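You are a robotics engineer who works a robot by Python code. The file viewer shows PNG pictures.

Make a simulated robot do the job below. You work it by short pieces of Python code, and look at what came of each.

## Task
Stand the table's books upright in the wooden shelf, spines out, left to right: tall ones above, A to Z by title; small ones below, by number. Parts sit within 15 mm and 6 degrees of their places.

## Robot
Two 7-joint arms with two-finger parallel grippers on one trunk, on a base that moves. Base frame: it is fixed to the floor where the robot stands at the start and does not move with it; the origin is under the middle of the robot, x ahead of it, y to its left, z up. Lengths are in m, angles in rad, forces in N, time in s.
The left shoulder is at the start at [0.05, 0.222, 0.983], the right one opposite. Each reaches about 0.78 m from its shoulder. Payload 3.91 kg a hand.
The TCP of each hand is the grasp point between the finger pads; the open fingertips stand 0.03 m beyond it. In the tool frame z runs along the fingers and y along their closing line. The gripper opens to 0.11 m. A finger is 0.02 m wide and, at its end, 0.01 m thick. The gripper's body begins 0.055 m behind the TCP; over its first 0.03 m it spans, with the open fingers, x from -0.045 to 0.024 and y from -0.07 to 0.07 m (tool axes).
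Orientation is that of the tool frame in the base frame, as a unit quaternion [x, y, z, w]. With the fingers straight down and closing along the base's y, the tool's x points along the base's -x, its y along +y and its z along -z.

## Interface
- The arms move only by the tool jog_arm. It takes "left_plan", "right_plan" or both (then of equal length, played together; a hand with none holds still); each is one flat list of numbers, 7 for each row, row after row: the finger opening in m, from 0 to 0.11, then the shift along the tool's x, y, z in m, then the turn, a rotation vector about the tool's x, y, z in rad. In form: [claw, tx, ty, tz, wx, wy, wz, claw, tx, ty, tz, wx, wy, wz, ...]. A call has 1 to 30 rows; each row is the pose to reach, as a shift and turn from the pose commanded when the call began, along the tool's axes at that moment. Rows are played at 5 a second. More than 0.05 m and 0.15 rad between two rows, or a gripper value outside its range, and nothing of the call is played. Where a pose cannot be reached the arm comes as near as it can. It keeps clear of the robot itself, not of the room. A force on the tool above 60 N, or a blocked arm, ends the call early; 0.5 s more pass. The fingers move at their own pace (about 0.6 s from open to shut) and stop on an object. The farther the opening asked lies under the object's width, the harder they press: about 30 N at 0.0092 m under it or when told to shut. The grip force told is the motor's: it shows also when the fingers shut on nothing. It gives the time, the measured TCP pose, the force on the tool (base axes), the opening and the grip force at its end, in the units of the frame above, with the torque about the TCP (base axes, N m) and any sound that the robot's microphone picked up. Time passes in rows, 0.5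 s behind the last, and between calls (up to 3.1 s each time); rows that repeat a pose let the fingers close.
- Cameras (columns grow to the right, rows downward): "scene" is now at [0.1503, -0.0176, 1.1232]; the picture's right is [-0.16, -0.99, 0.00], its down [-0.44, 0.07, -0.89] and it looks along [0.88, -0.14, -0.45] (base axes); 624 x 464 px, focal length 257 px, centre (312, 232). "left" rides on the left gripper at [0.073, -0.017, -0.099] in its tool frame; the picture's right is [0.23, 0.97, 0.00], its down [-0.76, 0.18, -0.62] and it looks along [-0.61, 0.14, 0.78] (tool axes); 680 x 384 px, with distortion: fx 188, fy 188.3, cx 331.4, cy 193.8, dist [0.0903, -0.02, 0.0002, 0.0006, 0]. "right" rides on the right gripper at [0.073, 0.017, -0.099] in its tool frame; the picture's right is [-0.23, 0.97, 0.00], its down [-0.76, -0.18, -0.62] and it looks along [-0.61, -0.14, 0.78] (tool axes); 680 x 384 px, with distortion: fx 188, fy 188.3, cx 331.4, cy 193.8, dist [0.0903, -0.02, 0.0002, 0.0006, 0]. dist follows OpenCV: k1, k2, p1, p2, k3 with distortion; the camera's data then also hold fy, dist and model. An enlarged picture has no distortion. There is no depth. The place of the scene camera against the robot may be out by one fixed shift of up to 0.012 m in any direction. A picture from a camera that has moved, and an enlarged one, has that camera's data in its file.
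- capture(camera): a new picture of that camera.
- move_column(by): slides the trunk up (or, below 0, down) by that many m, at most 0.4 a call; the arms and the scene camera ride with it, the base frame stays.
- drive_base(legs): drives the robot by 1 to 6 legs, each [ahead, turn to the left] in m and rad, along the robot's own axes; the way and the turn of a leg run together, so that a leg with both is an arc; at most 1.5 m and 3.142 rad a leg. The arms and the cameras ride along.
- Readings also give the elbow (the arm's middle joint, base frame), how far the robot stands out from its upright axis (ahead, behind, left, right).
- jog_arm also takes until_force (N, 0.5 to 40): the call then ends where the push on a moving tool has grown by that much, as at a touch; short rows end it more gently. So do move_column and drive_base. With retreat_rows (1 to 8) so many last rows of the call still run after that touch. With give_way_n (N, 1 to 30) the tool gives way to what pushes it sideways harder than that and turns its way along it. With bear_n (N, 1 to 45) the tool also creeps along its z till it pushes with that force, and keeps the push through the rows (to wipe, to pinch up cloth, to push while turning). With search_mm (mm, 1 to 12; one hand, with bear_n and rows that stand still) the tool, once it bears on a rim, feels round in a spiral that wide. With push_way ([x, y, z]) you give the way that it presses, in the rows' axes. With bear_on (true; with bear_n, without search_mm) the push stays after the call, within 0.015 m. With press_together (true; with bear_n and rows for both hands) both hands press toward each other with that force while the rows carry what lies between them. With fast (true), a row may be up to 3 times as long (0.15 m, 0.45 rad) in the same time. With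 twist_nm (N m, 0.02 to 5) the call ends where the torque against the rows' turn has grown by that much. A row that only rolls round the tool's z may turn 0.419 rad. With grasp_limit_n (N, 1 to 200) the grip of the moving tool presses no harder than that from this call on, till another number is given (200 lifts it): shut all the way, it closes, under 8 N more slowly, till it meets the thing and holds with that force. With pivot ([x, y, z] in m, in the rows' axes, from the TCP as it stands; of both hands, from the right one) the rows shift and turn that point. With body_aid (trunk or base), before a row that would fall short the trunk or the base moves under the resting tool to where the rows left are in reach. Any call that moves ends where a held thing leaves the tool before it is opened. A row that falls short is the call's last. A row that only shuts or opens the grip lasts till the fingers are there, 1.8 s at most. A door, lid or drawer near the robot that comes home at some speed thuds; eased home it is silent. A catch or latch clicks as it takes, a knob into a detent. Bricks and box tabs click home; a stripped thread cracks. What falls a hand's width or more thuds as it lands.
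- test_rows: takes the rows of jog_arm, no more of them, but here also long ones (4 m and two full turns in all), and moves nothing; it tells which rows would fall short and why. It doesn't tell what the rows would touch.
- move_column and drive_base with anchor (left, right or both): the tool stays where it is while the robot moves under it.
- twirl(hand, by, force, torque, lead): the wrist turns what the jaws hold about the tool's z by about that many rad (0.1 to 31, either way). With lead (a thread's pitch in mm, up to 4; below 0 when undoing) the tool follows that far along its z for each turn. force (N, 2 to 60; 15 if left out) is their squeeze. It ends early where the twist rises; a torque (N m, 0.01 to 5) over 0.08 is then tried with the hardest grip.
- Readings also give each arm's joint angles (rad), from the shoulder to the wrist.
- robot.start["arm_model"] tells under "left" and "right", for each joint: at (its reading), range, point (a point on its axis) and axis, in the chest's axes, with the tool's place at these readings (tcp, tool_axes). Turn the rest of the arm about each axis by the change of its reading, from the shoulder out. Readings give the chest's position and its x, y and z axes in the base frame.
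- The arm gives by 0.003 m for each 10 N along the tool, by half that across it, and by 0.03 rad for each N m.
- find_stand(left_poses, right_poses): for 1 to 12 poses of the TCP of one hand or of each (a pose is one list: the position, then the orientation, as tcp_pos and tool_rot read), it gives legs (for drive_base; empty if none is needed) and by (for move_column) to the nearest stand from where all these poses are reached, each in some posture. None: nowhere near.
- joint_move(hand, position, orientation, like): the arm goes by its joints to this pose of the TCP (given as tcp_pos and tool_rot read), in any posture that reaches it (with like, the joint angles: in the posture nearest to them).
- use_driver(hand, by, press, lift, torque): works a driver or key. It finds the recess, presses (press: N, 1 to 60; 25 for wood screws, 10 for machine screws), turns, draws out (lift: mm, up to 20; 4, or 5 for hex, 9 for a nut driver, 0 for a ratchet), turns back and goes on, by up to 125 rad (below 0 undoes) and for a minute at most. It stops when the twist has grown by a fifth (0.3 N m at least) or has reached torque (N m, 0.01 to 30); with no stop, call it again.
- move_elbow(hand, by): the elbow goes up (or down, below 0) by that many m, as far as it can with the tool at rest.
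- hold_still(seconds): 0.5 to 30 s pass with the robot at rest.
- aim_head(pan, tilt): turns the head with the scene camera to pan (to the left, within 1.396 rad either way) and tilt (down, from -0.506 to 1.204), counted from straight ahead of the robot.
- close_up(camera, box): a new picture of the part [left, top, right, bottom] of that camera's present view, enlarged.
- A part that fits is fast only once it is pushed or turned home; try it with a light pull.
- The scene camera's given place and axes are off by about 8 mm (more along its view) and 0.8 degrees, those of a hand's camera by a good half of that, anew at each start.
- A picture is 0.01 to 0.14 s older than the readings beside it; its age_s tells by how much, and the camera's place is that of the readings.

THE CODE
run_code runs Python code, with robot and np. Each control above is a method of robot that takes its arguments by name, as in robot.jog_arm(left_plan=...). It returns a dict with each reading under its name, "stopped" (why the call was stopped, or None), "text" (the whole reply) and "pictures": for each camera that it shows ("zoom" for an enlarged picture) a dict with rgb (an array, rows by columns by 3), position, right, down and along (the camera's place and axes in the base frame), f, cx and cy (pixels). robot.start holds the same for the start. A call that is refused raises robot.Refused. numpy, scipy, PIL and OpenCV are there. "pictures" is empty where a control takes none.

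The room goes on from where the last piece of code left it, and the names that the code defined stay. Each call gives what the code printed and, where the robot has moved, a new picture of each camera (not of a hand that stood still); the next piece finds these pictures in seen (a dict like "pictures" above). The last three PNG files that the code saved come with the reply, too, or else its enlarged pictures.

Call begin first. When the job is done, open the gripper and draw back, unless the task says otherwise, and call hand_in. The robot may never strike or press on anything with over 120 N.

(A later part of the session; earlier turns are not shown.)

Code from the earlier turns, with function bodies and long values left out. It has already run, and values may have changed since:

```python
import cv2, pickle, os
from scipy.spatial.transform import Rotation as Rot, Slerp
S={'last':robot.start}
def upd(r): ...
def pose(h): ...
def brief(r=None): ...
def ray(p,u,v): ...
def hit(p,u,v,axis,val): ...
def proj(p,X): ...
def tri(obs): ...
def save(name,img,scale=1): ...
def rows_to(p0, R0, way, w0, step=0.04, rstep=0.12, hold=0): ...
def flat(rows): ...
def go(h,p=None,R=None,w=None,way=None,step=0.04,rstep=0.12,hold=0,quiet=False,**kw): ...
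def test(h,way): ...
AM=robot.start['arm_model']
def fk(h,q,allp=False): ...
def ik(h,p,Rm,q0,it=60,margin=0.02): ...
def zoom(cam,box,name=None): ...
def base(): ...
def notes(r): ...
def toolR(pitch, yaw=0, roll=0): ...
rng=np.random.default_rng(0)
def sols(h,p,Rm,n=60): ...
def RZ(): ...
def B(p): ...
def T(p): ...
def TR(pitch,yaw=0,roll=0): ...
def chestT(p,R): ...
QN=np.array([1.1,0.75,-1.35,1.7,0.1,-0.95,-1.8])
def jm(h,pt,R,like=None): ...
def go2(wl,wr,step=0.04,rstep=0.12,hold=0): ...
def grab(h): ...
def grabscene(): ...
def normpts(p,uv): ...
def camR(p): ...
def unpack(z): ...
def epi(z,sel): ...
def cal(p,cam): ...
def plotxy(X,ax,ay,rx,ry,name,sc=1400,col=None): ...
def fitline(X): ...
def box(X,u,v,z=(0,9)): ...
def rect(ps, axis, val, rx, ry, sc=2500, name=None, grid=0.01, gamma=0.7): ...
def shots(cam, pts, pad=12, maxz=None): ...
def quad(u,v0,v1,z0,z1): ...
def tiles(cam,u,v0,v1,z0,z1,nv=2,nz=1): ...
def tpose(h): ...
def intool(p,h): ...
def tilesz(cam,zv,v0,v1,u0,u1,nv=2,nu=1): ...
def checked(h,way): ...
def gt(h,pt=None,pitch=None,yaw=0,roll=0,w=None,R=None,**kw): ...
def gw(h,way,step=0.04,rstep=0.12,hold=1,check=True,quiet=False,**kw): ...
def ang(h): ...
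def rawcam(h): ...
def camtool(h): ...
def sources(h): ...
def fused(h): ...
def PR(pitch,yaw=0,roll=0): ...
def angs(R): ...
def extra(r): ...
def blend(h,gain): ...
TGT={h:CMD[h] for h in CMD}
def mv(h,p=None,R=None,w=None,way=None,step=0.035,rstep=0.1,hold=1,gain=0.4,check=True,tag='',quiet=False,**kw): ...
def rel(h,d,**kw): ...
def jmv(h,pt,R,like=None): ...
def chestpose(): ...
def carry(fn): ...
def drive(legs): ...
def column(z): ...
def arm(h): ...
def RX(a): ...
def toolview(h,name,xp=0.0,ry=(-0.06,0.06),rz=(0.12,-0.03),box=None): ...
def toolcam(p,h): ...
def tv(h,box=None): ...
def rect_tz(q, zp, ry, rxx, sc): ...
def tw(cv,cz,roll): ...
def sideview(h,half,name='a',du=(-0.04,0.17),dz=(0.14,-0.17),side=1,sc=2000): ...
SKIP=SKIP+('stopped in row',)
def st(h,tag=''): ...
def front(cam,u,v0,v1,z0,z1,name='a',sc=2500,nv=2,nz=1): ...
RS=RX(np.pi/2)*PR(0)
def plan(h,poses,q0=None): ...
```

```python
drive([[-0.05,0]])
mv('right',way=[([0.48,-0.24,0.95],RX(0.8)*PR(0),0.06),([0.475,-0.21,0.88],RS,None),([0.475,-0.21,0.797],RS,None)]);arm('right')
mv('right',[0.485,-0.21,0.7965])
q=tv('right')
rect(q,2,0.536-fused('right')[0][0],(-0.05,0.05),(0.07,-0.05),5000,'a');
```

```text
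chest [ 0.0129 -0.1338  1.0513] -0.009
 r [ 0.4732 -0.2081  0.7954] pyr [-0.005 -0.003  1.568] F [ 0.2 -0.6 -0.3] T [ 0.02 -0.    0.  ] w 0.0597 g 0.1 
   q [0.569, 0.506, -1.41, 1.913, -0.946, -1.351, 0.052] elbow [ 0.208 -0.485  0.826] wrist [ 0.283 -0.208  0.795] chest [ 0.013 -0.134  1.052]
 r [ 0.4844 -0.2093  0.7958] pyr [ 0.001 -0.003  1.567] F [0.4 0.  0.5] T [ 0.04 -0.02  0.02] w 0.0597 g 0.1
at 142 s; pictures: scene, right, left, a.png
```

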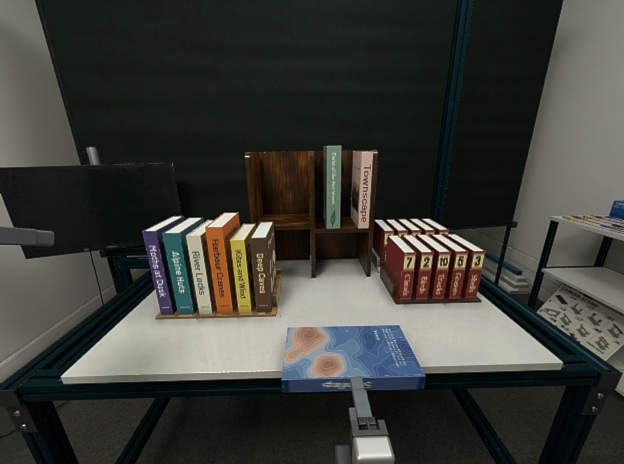

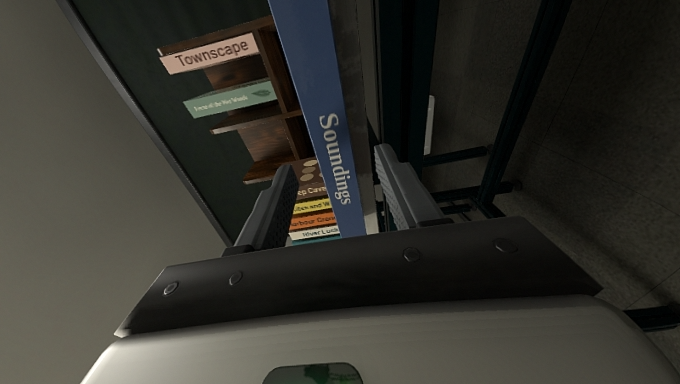

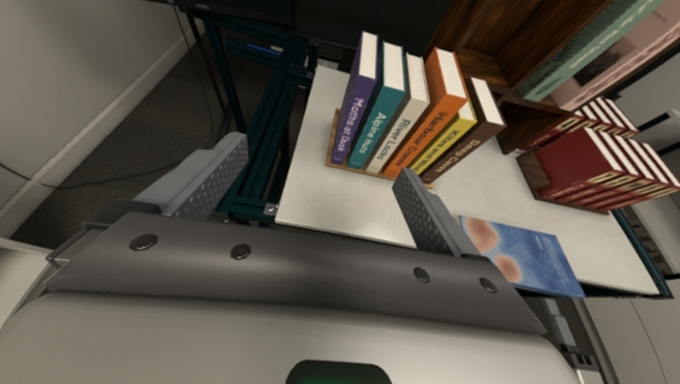

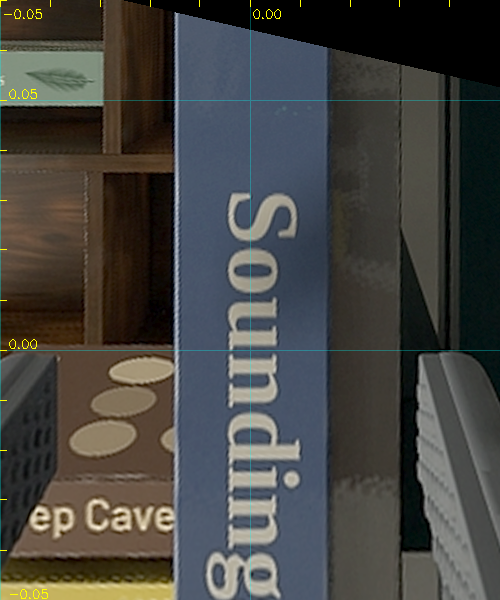

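```python
mv('right',[0.544,-0.21,0.7962],step=0.008,until_force=5)
mv('right',w=0.0,hold=3,gain=0)
rel('right',[0,0,0.03],step=0.005,gain=0)
if S['last']['right_gripper_width']>0.027:
    mv('right',way=[([0.53,-0.22,0.90],RS,None),([0.53,-0.25,1.0],RX(0.8)*PR(0),None),([0.54,-0.27,1.06],PR(0),None)],step=0.02,rstep=0.08);arm('right')
```

```text
r [ 0.5451 -0.2098  0.7966] pyr [0.    0.006 1.576] F [ 0.4  0.2 -0.4] T [-0.01 -0.03  0.  ] w 0.0597 g 0.0 
 r [ 0.5445 -0.2112  0.7965] pyr [-0.001 -0.     1.57 ] F [ 0.3 -0.1  0. ] T [-0.03  0.01  0.  ] w 0.0309 g 29.6 
 r [ 0.5448 -0.2117  0.8262] pyr [ 0.005 -0.     1.57 ] F [ 0.3  0.5 -2. ] T [-0.01  0.16  0.02] w 0.0309 g 29.9 
 r [ 0.5429 -0.2698  1.0599] pyr [ 0.005 -0.     0.002] F [ 0.1  0.4 -1.9] T [-0.    0.14  0.01] w 0.0309 g 30.3 
   q [1.499, 0.764, -1.443, 2.19, 0.023, -1.415, -1.665] elbow [ 0.289 -0.55   1.034] wrist [ 0.353 -0.269  1.061] chest [ 0.014 -0.133  1.048]
at 153 s; pictures: scene, right
```

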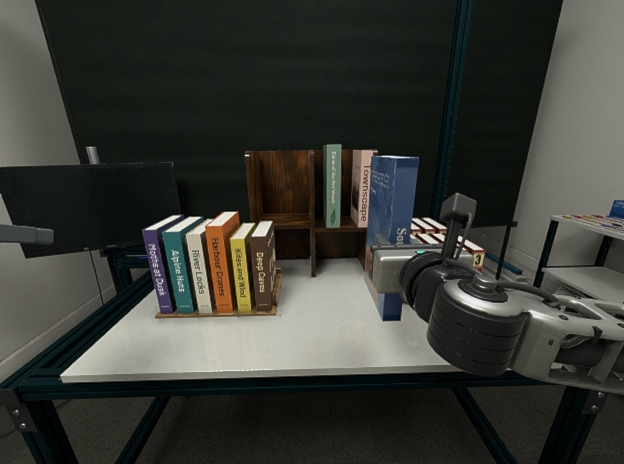

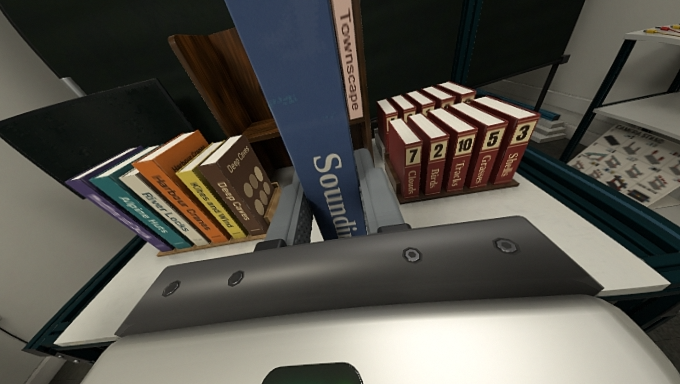

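```python
column(1.093)
drive([[0.26,0]])
mv('right',[0.815,-0.270,1.104],PR(0.0));
sideview('right',0.0155)
mv('right',[0.939,-0.270,1.103],step=0.01,until_force=4)
```

```text
chest [ 0.0139 -0.1338  1.0944] -0.009
chest [ 0.2777 -0.137   1.0944] -0.011
 r [ 0.8167 -0.2701  1.1039] pyr [ 0.005 -0.002  0.004] F [ 0.   0.  -1.7] T [0.02 0.12 0.02] w 0.0309 g 30.1 
 r [ 0.939  -0.2679  1.1016] pyr [0.001 0.    0.004] F [-0.2  0.5 -2.2] T [-0.02  0.14 -0.01] w 0.0309 g 30.0
at 163 s; pictures: scene, right, left, a.png
```

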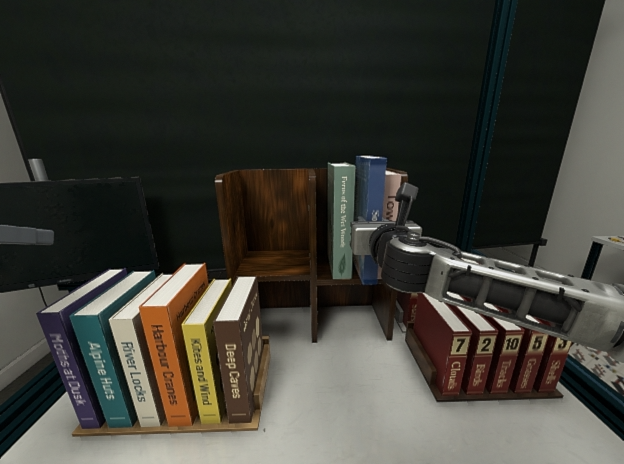

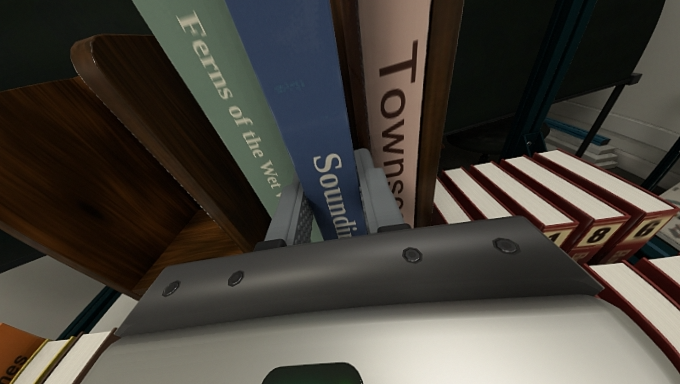

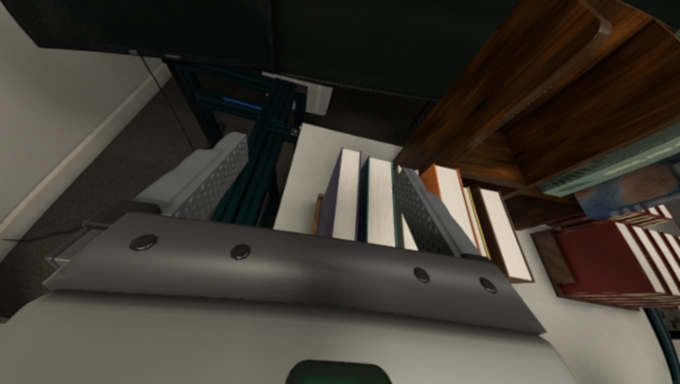

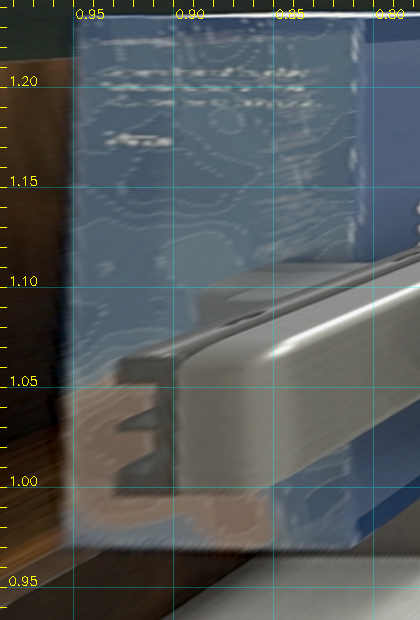

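```python
def snug(h,v_to,back=0.0007,f=3):
    p,R=TGT[h];sg=np.sign(v_to-p[1])
    r=mv(h,[p[0],v_to,p[2]],step=0.0015,until_force=f,gain=0,tag='side')
    if r['stopped']:
        mv(h,[p[0],TGT[h][0][1]-sg*back,p[2]],R,gain=0,quiet=True)
    return r
def setdown(h,dz=0.02,f=2.5,wopen=0.05,backoff=0.06):
    p,R=TGT[h]
    r=mv(h,[p[0],p[1],p[2]-dz],step=0.001,until_force=f,gain=0,tag='down')
    assert r['stopped'],'no touch'
    mv(h,w=wopen,hold=3,gain=0,tag='open')
    if backoff:rel(h,[-backoff,0,0],step=0.012,quiet=True)
    return p
mv('right',[0.939,-0.276,1.097],step=0.004,until_force=3)
snug('right',-0.288)
p=setdown('right',wopen=0.045)
mv('right',[0.885,-0.2835,1.03],PR(0.0),w=0.005,hold=2)
mv('right',[0.9485,-0.2835,1.03],step=0.004,until_force=5)
rel('right',[-0.10,-0.03,0.0],step=0.02)
front('scene',0.979,-0.13,-0.36,0.93,1.23);
```

```text
r [ 0.9394 -0.2767  1.0971] pyr [-0.004 -0.001 -0.006] F [ 0.9  0.6 -2.1] T [ 0.01  0.13 -0.01] w 0.0309 g 30.3 
side r [ 0.9396 -0.2833  1.0975] pyr [-0.001  0.004 -0.003] F [ 1.1  1.6 -2.5] T [0.03 0.17 0.13] w 0.0309 g 30.3 STOP touch row 9 
down r [ 0.939  -0.2829  1.0904] pyr [-0.003  0.002 -0.003] F [0.2 0.5 0.4] T [0.02 0.05 0.  ] w 0.0309 g 29.6 STOP touch row 9 
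open r [ 0.9389 -0.2832  1.0904] pyr [-0.003  0.003 -0.004] F [-0.2  0.3  0.2] T [0.02 0.02 0.01] w 0.0448 g 0.1 
 r [ 0.8849 -0.2831  1.029 ] pyr [0.001 0.001 0.005] F [-0.4 -1.1  0.5] T [ 0.    0.   -0.01] w 0.0054 g 0.0 
 r [ 0.9444 -0.2823  1.0303] pyr [0.001 0.002 0.006] F [-0.1 -0.1  0. ] T [-0.01  0.04  0.03] w 0.0054 g 0.1 STOP touch row 17 
 r [ 0.8435 -0.3133  1.0306] pyr [0.001 0.002 0.005] F [ 1.9 -0.  -0.3] T [ 0.   -0.01 -0.01] w 0.0054 g 0.1
at 179 s; pictures: scene, right, a.png
```

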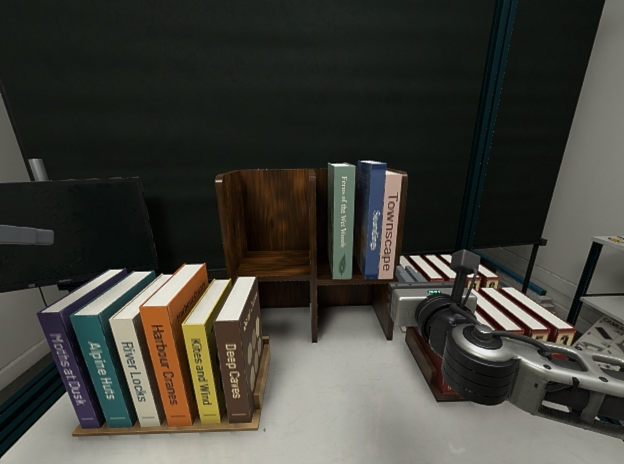

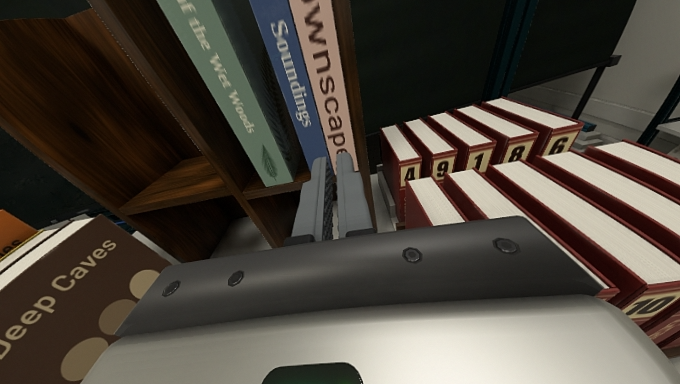

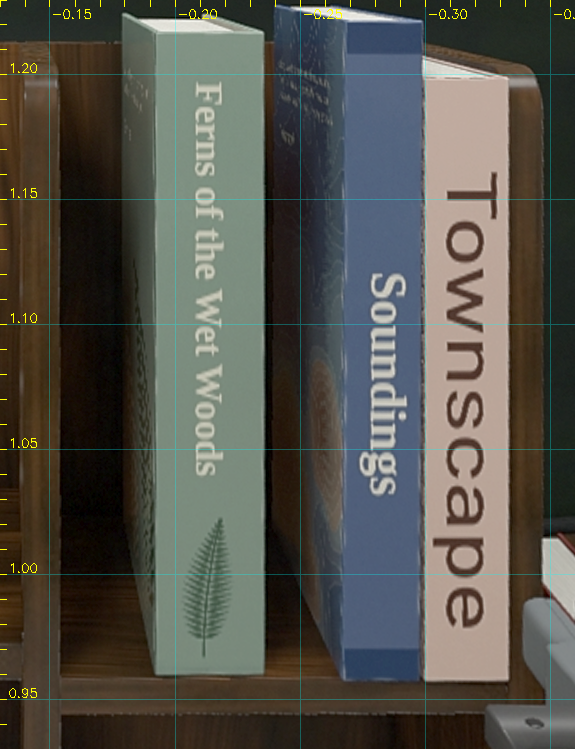

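```python
mv('right',[0.93,-0.2835,1.03],PR(0.0),step=0.02)
for u in(0.942,0.9435,0.945,0.9465,0.948,0.9495):
    r=mv('right',[u,-0.2835,1.03],hold=3,gain=0)
    if T(r['right_force'])[0]<-5:break
rel('right',[-0.10,-0.03,0.0],step=0.02)
```

```text
r [ 0.9306 -0.2843  1.0284] pyr [0.001 0.002 0.006] F [0.1 0.4 0.1] T [-0.02 -0.01 -0.02] w 0.0054 g 0.0 
 r [ 0.9414 -0.2835  1.0292] pyr [ 0.001  0.003 -0.002] F [-0.5 -0.5  0.1] T [0.   0.   0.01] w 0.0054 g 0.0 
 r [ 0.9433 -0.2832  1.0306] pyr [ 0.001  0.002 -0.002] F [-0.9  0.3  1.2] T [-0.   -0.03  0.02] w 0.0054 g 0.2 
 r [ 0.9446 -0.2836  1.0304] pyr [ 0.002  0.002 -0.003] F [ 0.4 -0.2 -1. ] T [-0.03 -0.03  0.  ] w 0.0054 g 0.0 
 r [ 0.9462 -0.284   1.0305] pyr [ 0.001  0.002 -0.003] F [-1.  -0.3 -0.5] T [-0.02 -0.04 -0.03] w 0.0054 g 0.0 
 r [ 0.9469 -0.2834  1.0305] pyr [ 0.002  0.003 -0.004] F [-0.3 -0.4 -0.8] T [0.01 0.   0.  ] w 0.0054 g 0.1 
 r [ 0.9488 -0.283   1.0305] pyr [ 0.001  0.003 -0.003] F [-0.2  0.2 -0.2] T [0.03 0.01 0.  ] w 0.0054 g 0.1 
 r [ 0.8498 -0.3146  1.0315] pyr [ 0.     0.001 -0.003] F [-0.5 -0.2  0.6] T [0.01 0.   0.02] w 0.0054 g 0.1
at 188 s; pictures: scene, right
```

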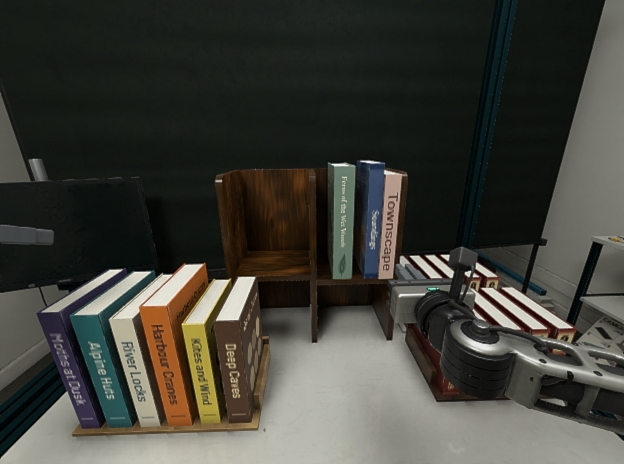

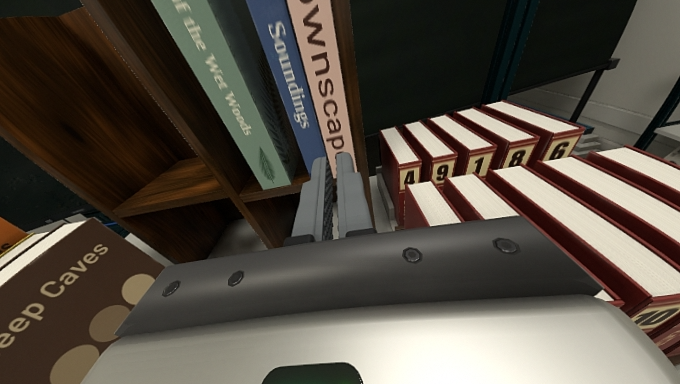

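```python
mv('right',[0.93,-0.3165,1.03],PR(0.0),step=0.02)
mv('right',[0.9488,-0.3165,1.03],step=0.002,hold=3,gain=0)
mv('right',way=[([0.85,-0.33,1.05],None,None),([0.76,-0.55,1.12],PR(0.2),0.046)]);arm('right')
def best(h,p,R,chest,n=25):
    pc=np.array(p)-np.array(chest);out=[]
    rg=np.array(AM[h]['range'])
    for i in range(n):
        q,e=ik(h,pc,R.as_matrix(),QN+rng.normal(0,0.35,7))
        if e<1e-3: out.append((np.min(np.r_[q-rg[:,0],rg[:,1]-q]),q,fk(h,q,True)[2][3]+chest))
    if not out:return None
    m,q,e=max(out,key=lambda a:a[0]);return round(m,2),q.round(2),e.round(2)
for ch in([0.29,-0.135,1.15],[0.27,-0.25,1.15]):
    print(ch)
    for p in([0.72,0.25,0.96],[0.72,0.0,0.96],[0.77,0.25,1.22],[0.77,0.0,1.22],[0.81,-0.25,1.13],[0.95,-0.25,1.03],[0.99,-0.214,1.12],[0.95,0.02,1.06]):
        print('  ',p,best('left',p,PR(0.2),ch))
```

```text
r [ 0.9308 -0.3159  1.0302] pyr [ 0.002  0.002 -0.003] F [-0.1 -0.6 -0.6] T [ 0.   -0.04  0.02] w 0.0054 g 0.1 
 r [ 0.9489 -0.3146  1.0313] pyr [-0.001  0.002 -0.003] F [-1.2  0.7  1.3] T [-0.   -0.09 -0.05] w 0.0054 g 0.3 
 r [ 0.7545 -0.5496  1.1201] pyr [ 0.196 -0.002 -0.002] F [ 0.4 -0.2 -0.7] T [-0.01  0.01  0.03] w 0.0457 g 0.0 
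   q [1.496, 1.696, -1.272, 2.15, 0.813, -0.592, -2.25] elbow [ 0.306 -0.657  1.103] wrist [ 0.569 -0.55   1.158] chest [ 0.28  -0.137  1.096]
[0.29, -0.135, 1.15]
   [0.72, 0.25, 0.96] (np.float64(0.29), array([ 0.86,  1.67, -1.52,  2.22, -0.76, -0.71, -0.94]), array([0.33, 0.39, 1.16]))
   [0.72, 0.0, 0.96] (np.float64(0.16), array([ 0.45,  0.72, -1.09,  2.36, -0.57, -1.38, -1.87]), array([0.45, 0.27, 0.94]))
   [0.77, 0.25, 1.22] (np.float64(0.36), array([ 0.37,  1.96, -0.19,  2.16,  0.78, -0.49, -1.88]), array([0.32, 0.36, 1.26]))
   [0.77, 0.0, 1.22] (np.float64(0.23), array([ 2.26,  0.77, -1.86,  2.28,  0.68, -1.38, -1.46]), array([0.52, 0.28, 1.29]))
   [0.81, -0.25, 1.13] (np.float64(0.3), array([ 1.64, -0.1 , -1.57,  1.58,  0.27, -1.67, -1.54]), array([0.63, 0.04, 1.17]))
   [0.95, -0.25, 1.03] (np.float64(0.17), array([ 1.38, -0.23, -1.56,  0.87,  0.  , -1.11, -1.58]), array([ 0.62, -0.  ,  1.09]))
   [0.99, -0.214, 1.12] (np.float64(0.23), array([ 1.59, -0.17, -1.58,  0.82,  0.26, -1.01, -1.71]), array([0.63, 0.02, 1.16]))
   [0.95, 0.02, 1.06] (np.float64(0.89), array([ 1.1 ,  0.57, -1.08,  1.62,  0.01, -1.  , -1.99]), array([0.58, 0.23, 1.04]))
[0.27, -0.25, 1.15]
   [0.72, 0.25, 0.96] (np.float64(0.65), array([ 1.07,  1.72, -1.67,  1.86, -1.28, -0.42, -0.34]), array([0.3 , 0.27, 1.16]))
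   [0.72, 0.0, 0.96] (np.float64(0.17), array([ 0.32,  1.16, -0.87,  2.35, -0.44, -1.04, -1.62]), array([0.37, 0.24, 1.03]))
   [0.77, 0.25, 1.22] (np.float64(0.19), array([ 0.58,  1.82, -0.42,  1.79,  1.49, -0.35, -2.81]), array([0.3 , 0.26, 1.22]))
   [0.77, 0.0, 1.22] (np.float64(0.25), array([ 1.82,  1.19, -1.42,  2.26,  0.65, -1.19, -1.92]), array([0.44, 0.24, 1.18]))
   [0.81, -0.25, 1.13] (np.float64(0.43), array([ 1.69,  0.29, -1.64,  1.88,  0.3 , -1.57, -1.5 ]), array([0.61, 0.04, 1.18]))
   [0.95, -0.25, 1.03] (np.float64(0.54), array([ 1.41,  0.14, -1.61,  1.22,  0.04, -1.08, -1.55]), array([ 0.61, -0.01,  1.1 ]))
   [0.99, -0.214, 1.12] (np.float64(0.58), array([ 1.58,  0.18, -1.56,  1.11,  0.26, -0.95, -1.74]), array([0.62, 0.01, 1.15]))
   [0.95, 0.02, 1.06] (np.float64(0.98), array([ 1.33,  0.85, -1.39,  1.53,  0.15, -0.69, -1.81]), array([0.53, 0.18, 1.1 ]))
at 195 s; pictures: scene, right
```

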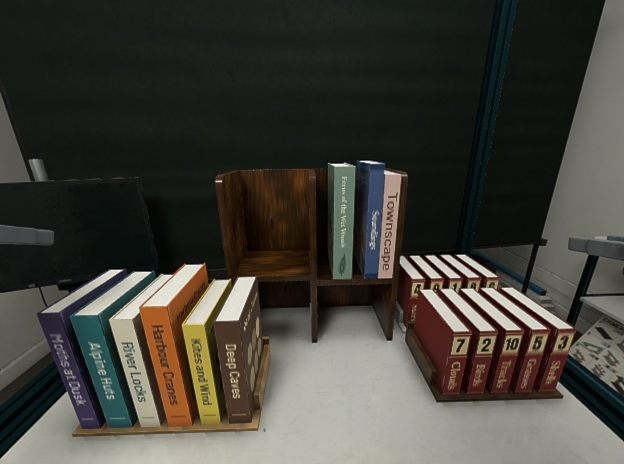

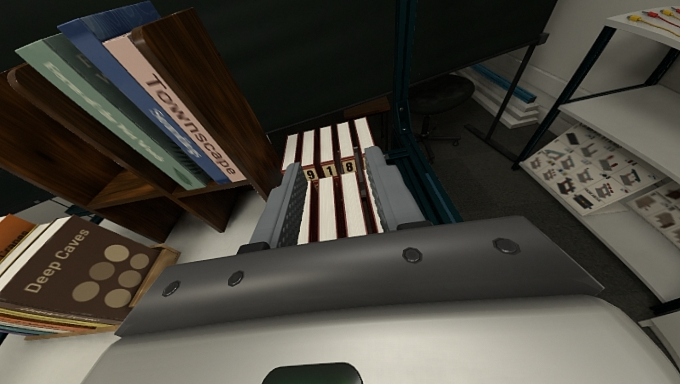

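```python
def handcam(h,box=None):
    q=tv(h,box);p,R=fused(h);o=dict(q);o['position']=p+R.apply(q['position'])
    for k in('right','down','along'):o[k]=R.apply(q[k])
    return o
def findspine(h,u,vc,t,z0,z1,name='a',search=0.006,show=True):
    p,R=fused(h)
    full=toolcam(robot.capture(camera=h)['pictures'][h],h)
    pts=np.array(quad(u,vc+0.05,vc-0.05,z0-0.03,z1+0.01));uv=proj(full,R.inv().apply(pts-p))
    b=[max(0,uv[:,0].min()-5),max(0,uv[:,1].min()-5),min(680,uv[:,0].max()+5),min(384,uv[:,1].max()+5)]
    c=handcam(h,b);sc=5000
    im=rect(c,0,u,(vc+0.05,vc-0.05),(z1,z0),sc,grid=0).astype(float)
    g=np.abs(cv2.GaussianBlur(im,(0,0),1.2)[:,2:]-cv2.GaussianBlur(im,(0,0),1.2)[:,:-2]).sum(2)
    prof=np.r_[0,np.median(g,0),0];vs=vc+0.05-(np.arange(len(prof))+.5)/sc
    f=lambda v:np.interp(-v,-vs,prof)
    cs=vc+np.arange(-search,search,0.0001)
    sco=np.max([np.sqrt(f(cs+tt/2)*f(cs-tt/2)) for tt in t+np.arange(-0.0012,0.00121,0.0002)],0)
    c0=cs[np.argmax(sco)]
    if show:
        im=rect(c,0,u,(vc+0.05,vc-0.05),(z1+0.01,z0-0.03),3500)
        for v,col in((c0+t/2,(0,255,0)),(c0-t/2,(0,255,0)),(p[1],(255,0,0))):
            x=int((vc+0.05-v)*3500);im[::4,x]=col
        save(name,im)
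    print('spine centre %.4f (expected %.4f) tool %.4f score %.0f'%(c0,vc,p[1],sco.max()))
    return c0
TALL={'M':(0.2516,0.0328,0.771),'A':(0.200,0.0412,0.771),'R':(0.1478,0.034,0.771),'H':(0.0958,0.042,0.770),'K':(0.042,0.0344,0.773),'D':(-0.0092,0.039,0.772)}
c,a=chestpose();drive([[0.21-c[0],0]]);column(1.13)
jmv('left',[0.68,0.20,1.10],PR(0.25))
def approach(h,u,v,z,t,pitch,gap=0.0055):
    mv(h,way=[([u-0.075,v,z],PR(pitch),t+gap)],quiet=True)
    mv(h,[u-0.048,v,z],step=0.01,hold=2,tag='pre');arm(h)
v,t,u=TALL['A']
approach('left',u,v,0.94,t,0.25)
c0=findspine('left',u,v,t,0.95,0.99)
```

```text
chest [ 0.2075 -0.1362  1.0943] -0.008
chest [ 0.2068 -0.1349  1.1281] -0.008
jm l [0.6797 0.2005 1.1006] pyr [0.252 0.001 0.   ] F [ 0.3  0.1 -0.1] T [ 0.03 -0.01  0.03] w 0.1101 g 0.0 
   q [1.852, 1.599, -1.787, 2.353, 0.44, -0.817, -1.89]
pre l [0.7228 0.2019 0.9406] pyr [ 0.251 -0.001  0.   ] F [-0.  -1.6 -0.7] T [0.   0.   0.01] w 0.0464 g 0.1 
   q [1.463, 1.342, -1.998, 2.058, -0.398, -0.77, -1.176] elbow [0.346 0.372 1.119] wrist [0.539 0.202 0.988] chest [ 0.208 -0.135  1.136]
spine centre 0.2010 (expected 0.2000) tool 0.2019 score 76
at 202 s; pictures: scene, right, left, a.png
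```

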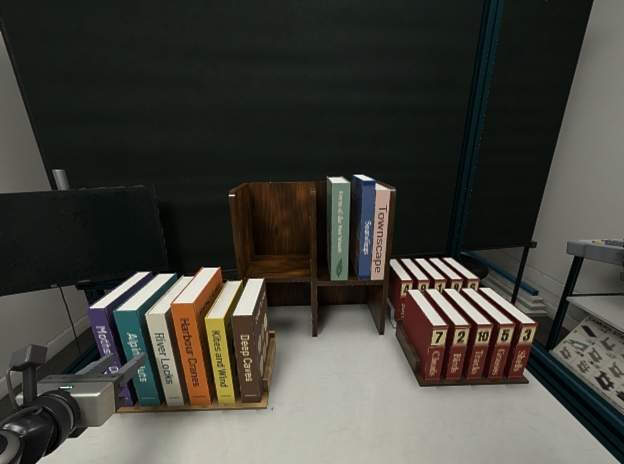

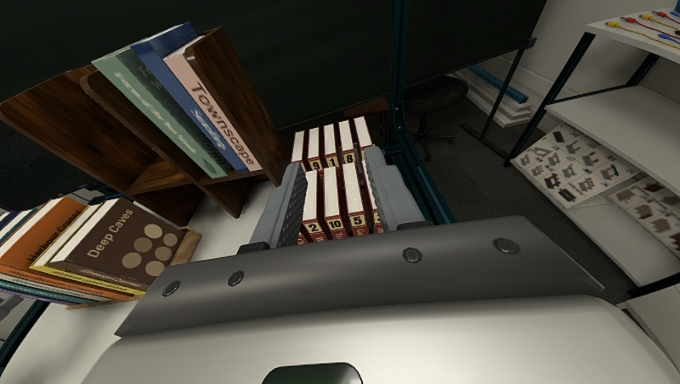

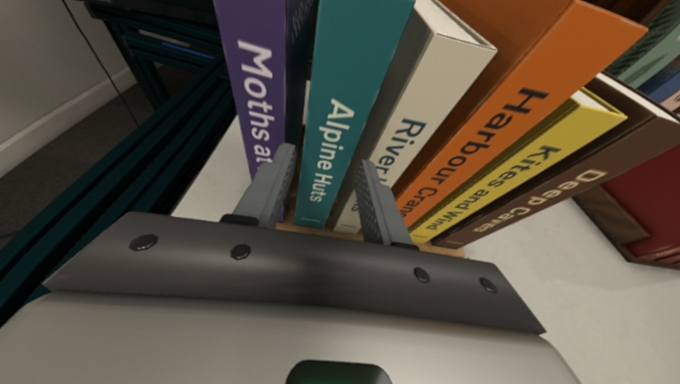

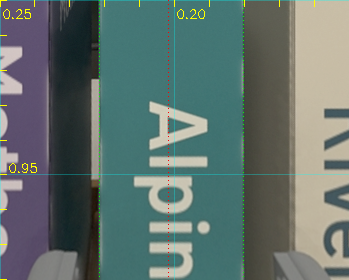

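```python
rect(tv('left'),0,0.010,(-0.05,0.05),(0.05,-0.05),5000,'b')
def grip(h,u,v,z,t,deep=-0.004):
    r=mv(h,[u+deep,v,z],step=0.005,until_force=4,gain=0,tag='in')
    assert not r['stopped'] or fused(h)[0][0]>u+deep-0.006,'blocked'
    r=mv(h,w=0.0,hold=2,gain=0,tag='grip')
    assert abs(r[h+'_gripper_width']-t)<0.003,'width'
    return fused(h)[0]
g=grip('left',u,0.2007,0.94,t)
rel('left',[0,0,0.05],step=0.005,gain=0,until_force=8)
```

```text
in l [0.767  0.1988 0.9393] pyr [ 0.25  -0.001 -0.   ] F [-2.9 -0.3  0.1] T [-0.05 -0.05  0.01] w 0.0464 g 0.0 
grip l [0.7669 0.1991 0.939 ] pyr [ 0.251  0.002 -0.001] F [-2.5  0.2  0.8] T [-0.01  0.02  0.02] w 0.0421 g 30.0 
 l [0.7676 0.1992 0.9429] pyr [0.251 0.001 0.   ] F [-2.3 -0.1 -2.8] T [ 0.02 -0.09 -0.03] w 0.0421 g 30.3 STOP touch row 3
at 206 s; pictures: scene, left, b.png
```

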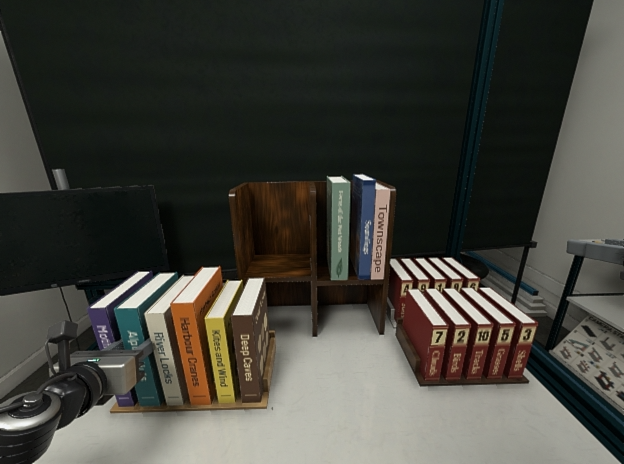

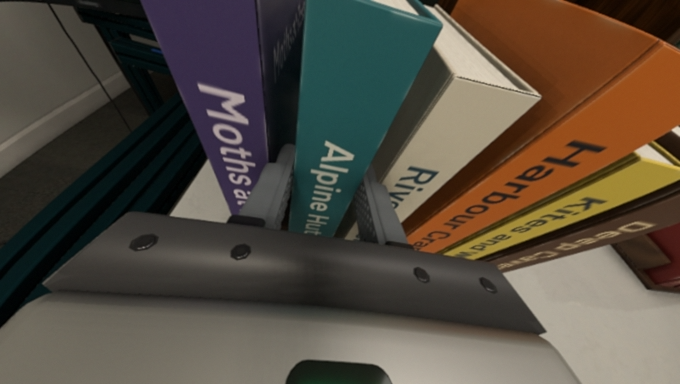

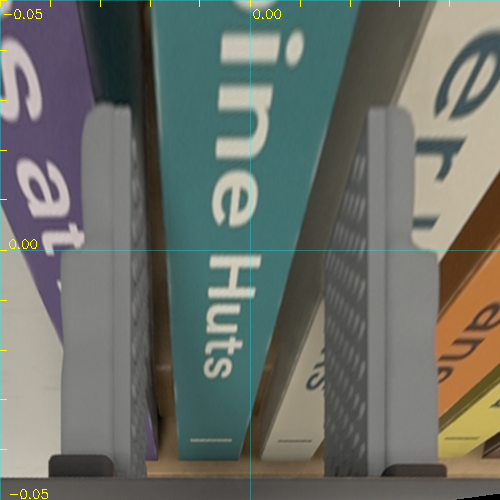

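```python
mv('left',[0.757,0.1995,0.943],PR(0.25),step=0.003,gain=0,hold=3)
rel('left',[0,0,0.05],step=0.005,gain=0,hold=3)
```

```text
l [0.7575 0.2    0.9412] pyr [ 0.245 -0.003 -0.001] F [ 1.5 -1.5 -5.6] T [ 0.01 -0.07 -0.14] w 0.0421 g 30.2 
 l [0.7576 0.1993 0.9935] pyr [ 0.248 -0.002 -0.001] F [-0.3 -0.1 -8.3] T [-0.01  0.5   0.01] w 0.0421 g 30.6
at 212 s; pictures: scene, left
```

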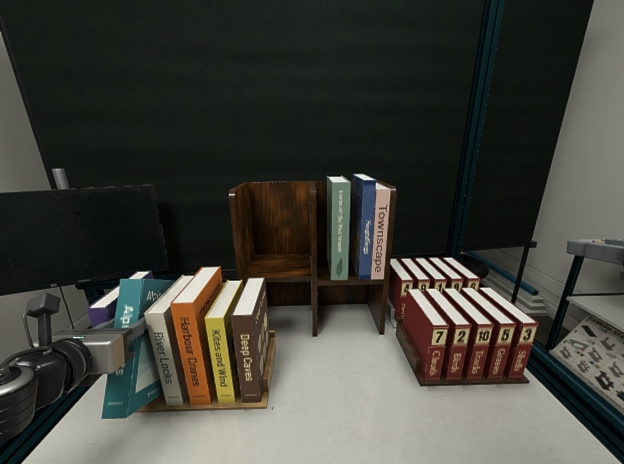

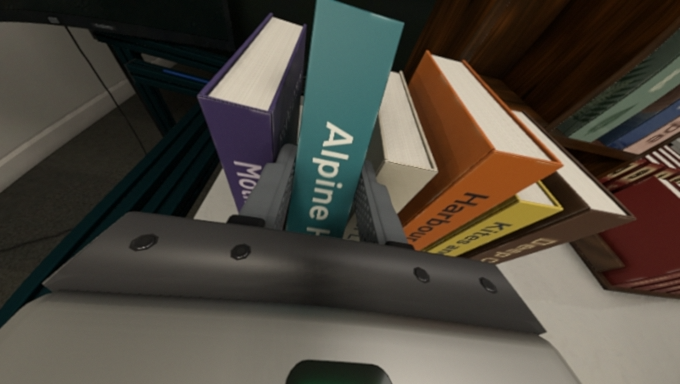

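```python
upd(robot.aim_head(pan=0.5,tilt=0.5));st('left')
s=shots('scene',[[a,0.179,b] for a in(0.68,0.96) for b in(0.77,1.10)],pad=4)
rect(s,1,0.179,(0.68,0.96),(1.10,0.77),2000,'a');save('b',s['rgb'])
```

```text
l [0.7576 0.1994 0.9936] pyr [ 0.243 -0.002  0.   ] F [ 0.4 -0.1 -8.7] T [0.04 0.37 0.03] w 0.0421 g 29.9
at 213 s; pictures: scene, a.png, b.png
```

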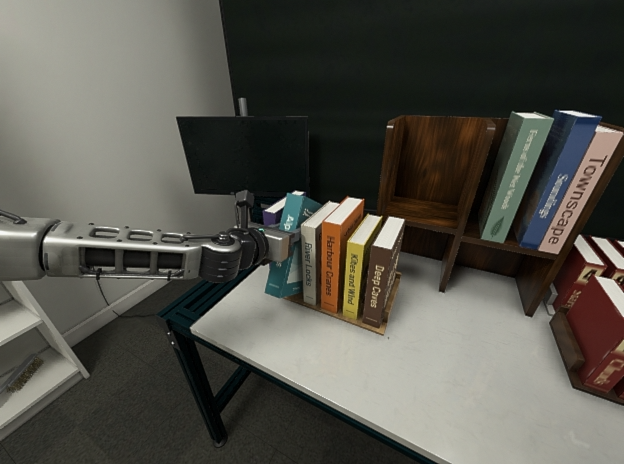

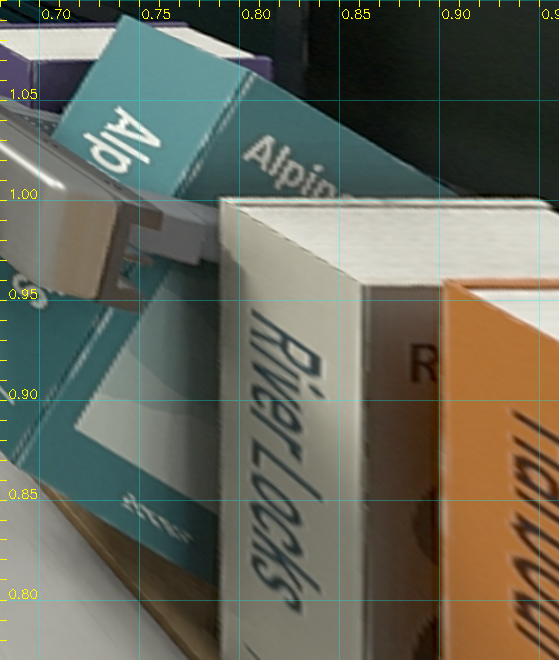

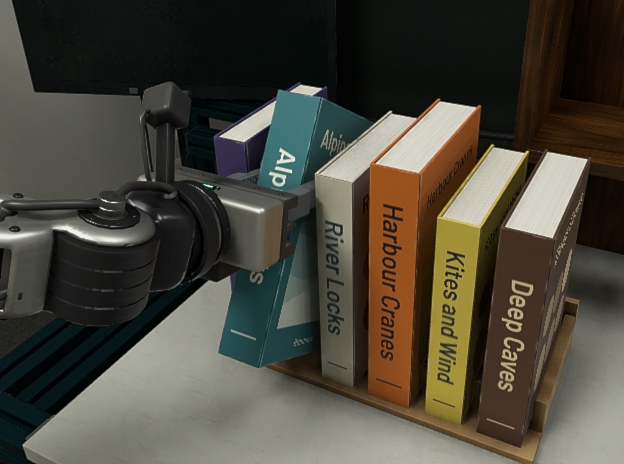

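```python
def RY(a): return Rot.from_euler('y',a)
C0=np.array([0.816,0.1995,0.7885]);p0=np.array([0.7576,0.1995,0.9935])
def arc(a): return (C0+RY(-a).apply(p0-C0),PR(0.25-a),None)
mv('left',way=[arc(a) for a in np.linspace(0.03,0.27,9)],gain=0,hold=3)
mv('left',way=[arc(a) for a in np.linspace(0.30,0.50,8)],gain=0,hold=3);arm('left')
def rside(v,u0,u1,z0,z1,name='a',sc=2000):
    s=shots('scene',[[a,v,b] for a in(u0,u1) for b in(z0,z1)],pad=4)
    return rect(s,1,v,(u0,u1),(z1,z0),sc,name)
rside(0.179,0.62,0.88,0.76,1.06);
```

```text
l [0.7048 0.2007 0.9711] pyr [-0.031 -0.003 -0.001] F [-1.6 -0.6  3.7] T [ 0.   -0.41  0.  ] w 0.0421 g 30.0 
 l [0.6659 0.1999 0.9395] pyr [-0.262  0.001 -0.001] F [-3.4 -0.5  2.6] T [ 0.01 -0.35 -0.07] w 0.0421 g 29.6 
   q [1.15, 1.279, -2.051, 1.995, -1.19, -1.33, -0.705] elbow [0.351 0.366 1.087] wrist [0.482 0.2   0.891] chest [ 0.207 -0.135  1.138]
at 218 s; pictures: scene, left, a.png
```

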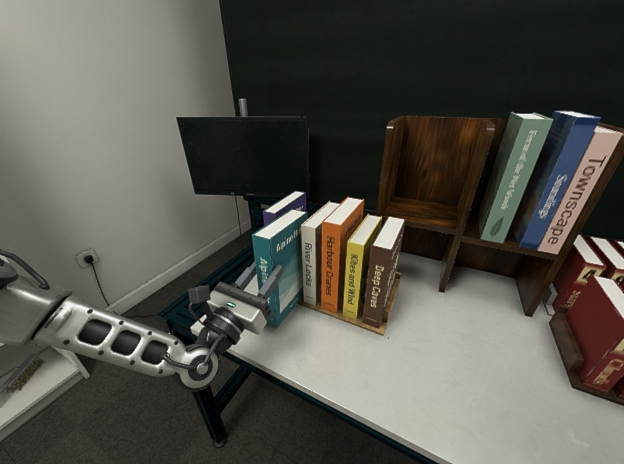

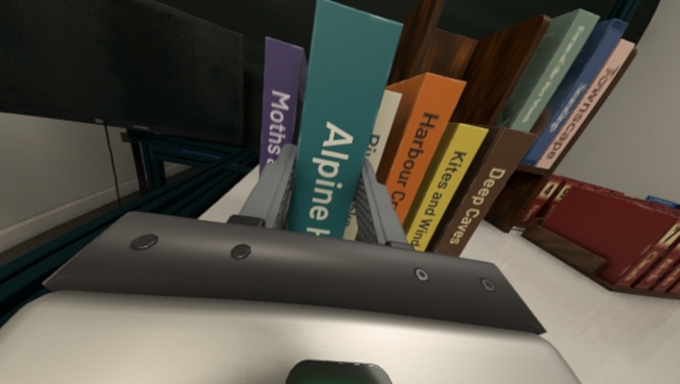

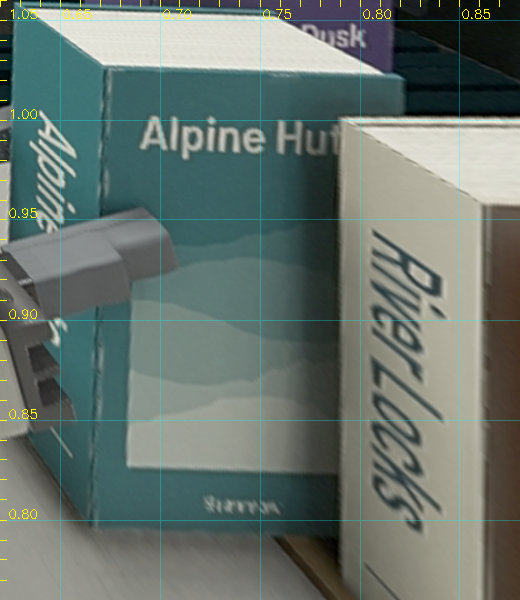

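```python
mv('left',[0.6605,0.2,0.9365],PR(-0.28),step=0.002,gain=0,hold=2)
mv('left',[0.690,0.2,0.9365],step=0.003,gain=0,hold=2)
mv('left',[0.718,0.2,0.9365],step=0.003,gain=0,hold=2)
rside(0.179,0.62,0.88,0.76,1.06);
```

```text
l [0.6602 0.1997 0.9337] pyr [-0.281 -0.005  0.001] F [ 1.1 -0.2 -1.7] T [ 0.02 -0.19 -0.06] w 0.0421 g 30.2 
 l [0.6891 0.2014 0.9343] pyr [-0.276 -0.    -0.001] F [-3.3 -0.6 -0.7] T [-0.03 -0.07  0.02] w 0.0421 g 30.3 
 l [0.7173 0.1999 0.9338] pyr [-0.279 -0.003  0.001] F [-0.5  0.  -2. ] T [ 0.04 -0.05  0.08] w 0.0421 g 30.4
at 225 s; pictures: scene, left, a.png
```

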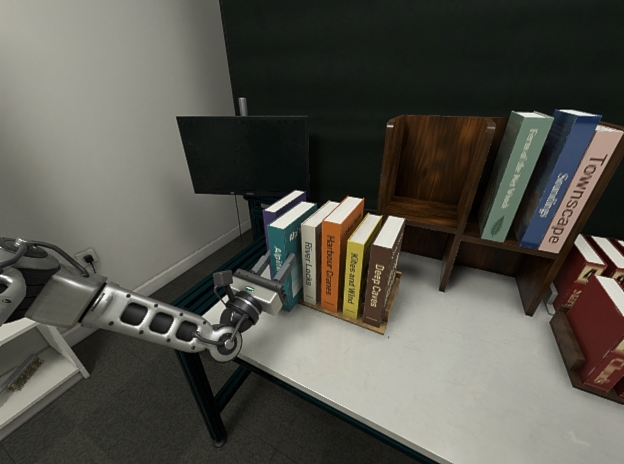

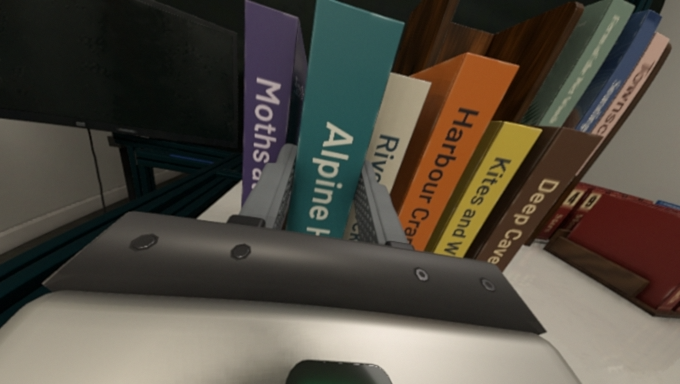

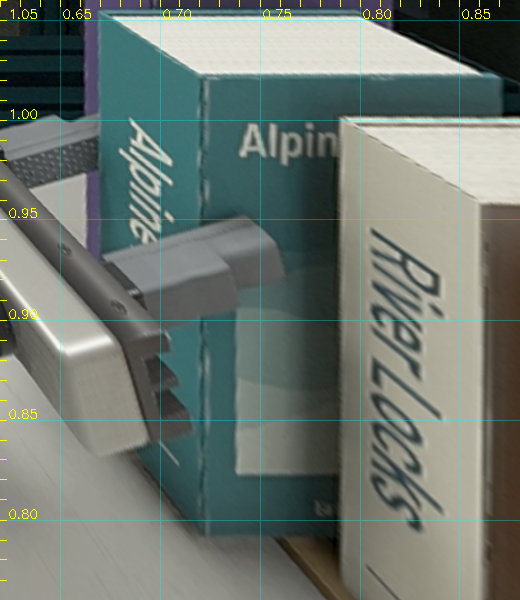

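```python
mv('left',w=0.052,hold=2,gain=0)
mv('left',[0.725,0.2003,0.94],PR(0.0),w=0.047,step=0.005,rstep=0.05,hold=2)
mv('left',[0.748,0.2003,0.94],step=0.004,until_force=4,gain=0)
mv('left',w=0.0,hold=2,gain=0)
rel('left',[0,0,0.012],step=0.002,gain=0,hold=3)
a=rside(0.179,0.68,0.88,0.76,1.06,name=None)
upd(robot.hold_still(seconds=5));st('left')
b=rside(0.179,0.68,0.88,0.76,1.06,name=None);save('a',np.hstack([a,b]))
```

```text
l [0.7172 0.1991 0.9346] pyr [-0.283  0.    -0.001] F [ 0.4  0.5 -0.6] T [-0.01 -0.06  0.02] w 0.052 g 0.0 
 l [0.7251 0.2007 0.9383] pyr [-0.003  0.005  0.002] F [ 0.2 -0.4  0.8] T [-0.01 -0.03  0.02] w 0.0468 g 0.1 
 l [0.7434 0.1995 0.9396] pyr [-0.003  0.001  0.003] F [ 0.2 -1.7 -0.7] T [-0.01  0.02 -0.03] w 0.0465 g 0.0 STOP touch row 7 
 l [0.7434 0.1993 0.9394] pyr [-0.004  0.     0.003] F [ 0.7 -0.9  0.4] T [-0.02 -0.01  0.  ] w 0.0417 g 30.0 
 l [0.743  0.2012 0.9508] pyr [0.003 0.001 0.002] F [-0.5 -0.9 -9.5] T [0.02 0.52 0.01] w 0.0417 g 29.9 
 l [0.743  0.2011 0.9503] pyr [-0.    -0.001  0.001] F [-0.2 -0.5 -8.8] T [-0.01  0.46 -0.01] w 0.0417 g 30.0
at 239 s; pictures: scene, left, a.png
```

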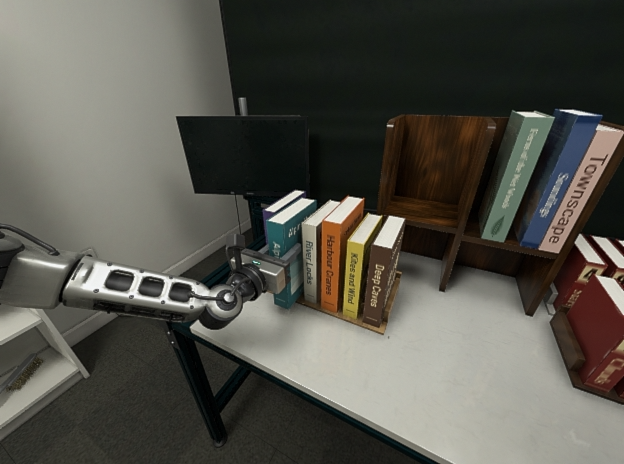

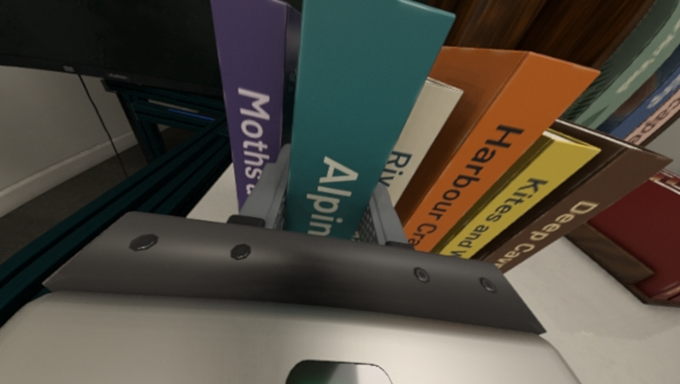

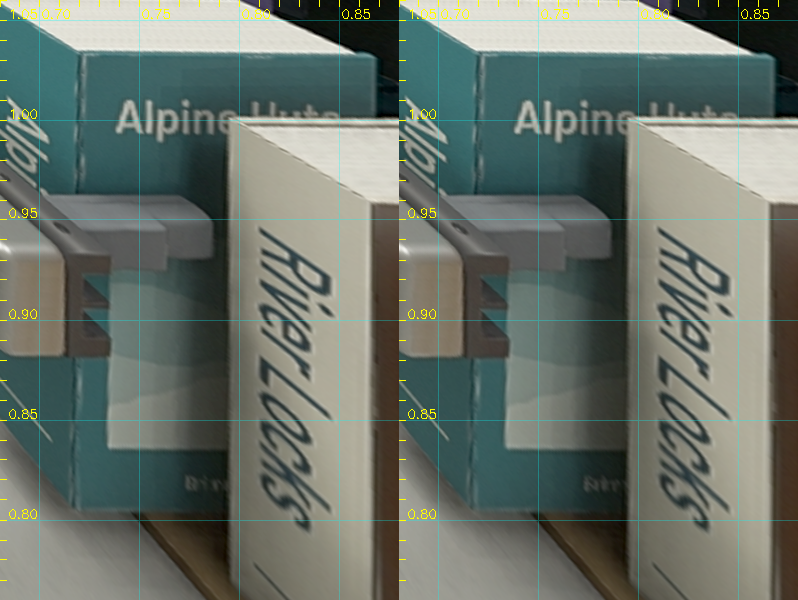

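```python
mv('left',[0.743,0.2003,0.9392],step=0.002,gain=0,hold=2)
mv('left',w=0.0475,hold=2,gain=0,quiet=True)
mv('left',way=[([0.665,0.2003,0.94],None,None)],step=0.012)
def pullout(h,u,v,t,dist,z=0.885,pitch=0.2,name='a',via=None):
    if via is not None: mv(h,way=via,quiet=True)
    approach(h,u,v,z,t,pitch)
    c0=findspine(h,u,v,t,z+0.015,z+0.05,name=name)
    assert abs(c0-v)<0.004
    mv(h,[u-0.042,c0,z],step=0.004,hold=2,quiet=True)
    grip(h,u,c0,z,t,deep=-0.010)
    rel(h,[-dist,0,0.0005],step=0.004,gain=0,hold=2,tag='pulled')
    mv(h,w=t+0.006,hold=2,gain=0,quiet=True)
    return c0
v,t,u=TALL['K']
cK=pullout('left',u,v,t,0.014,via=[([0.665,0.06,0.92],PR(0.2),None)])
rel('left',[-0.045,0,0],step=0.01)
```

```text
l [0.7421 0.2008 0.9401] pyr [-0.014 -0.001  0.001] F [-0.9  0.1 -3.7] T [-0.04  0.07  0.  ] w 0.0417 g 30.1 
 l [0.6645 0.2002 0.939 ] pyr [-0.007  0.003  0.002] F [-0.   0.1  0. ] T [ 0.03  0.01 -0.01] w 0.0477 g 0.0 
pre l [0.724  0.0415 0.8855] pyr [ 0.206 -0.006 -0.005] F [0.2 0.7 0.5] T [-0.01 -0.    0.  ] w 0.0399 g 0.1 
   q [1.225, 0.822, -1.932, 1.997, -0.415, -1.274, -1.171] elbow [0.463 0.289 1.054] wrist [0.539 0.042 0.924] chest [ 0.209 -0.137  1.134]
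spine centre 0.0425 (expected 0.0420) tool 0.0415 score 121
in l [0.7633 0.042  0.8849] pyr [ 0.202 -0.004  0.003] F [-1.   0.4 -0.2] T [-0.01 -0.    0.  ] w 0.0399 g 0.0 
grip l [0.7629 0.0417 0.8851] pyr [0.202 0.002 0.002] F [-0.5  0.  -0.1] T [0.01 0.03 0.07] w 0.0348 g 29.7 
pulled l [0.7489 0.0435 0.8856] pyr [ 0.201 -0.001  0.001] F [ 1.1 -0.9  0.4] T [-0.05 -0.08  0.01] w 0.0348 g 29.5 
 l [0.7024 0.0431 0.8857] pyr [ 0.202 -0.     0.002] F [ 0.4  0.2 -0.7] T [ 0.   -0.04  0.  ] w 0.0406 g 0.1
at 256 s; pictures: scene, left, a.png
```

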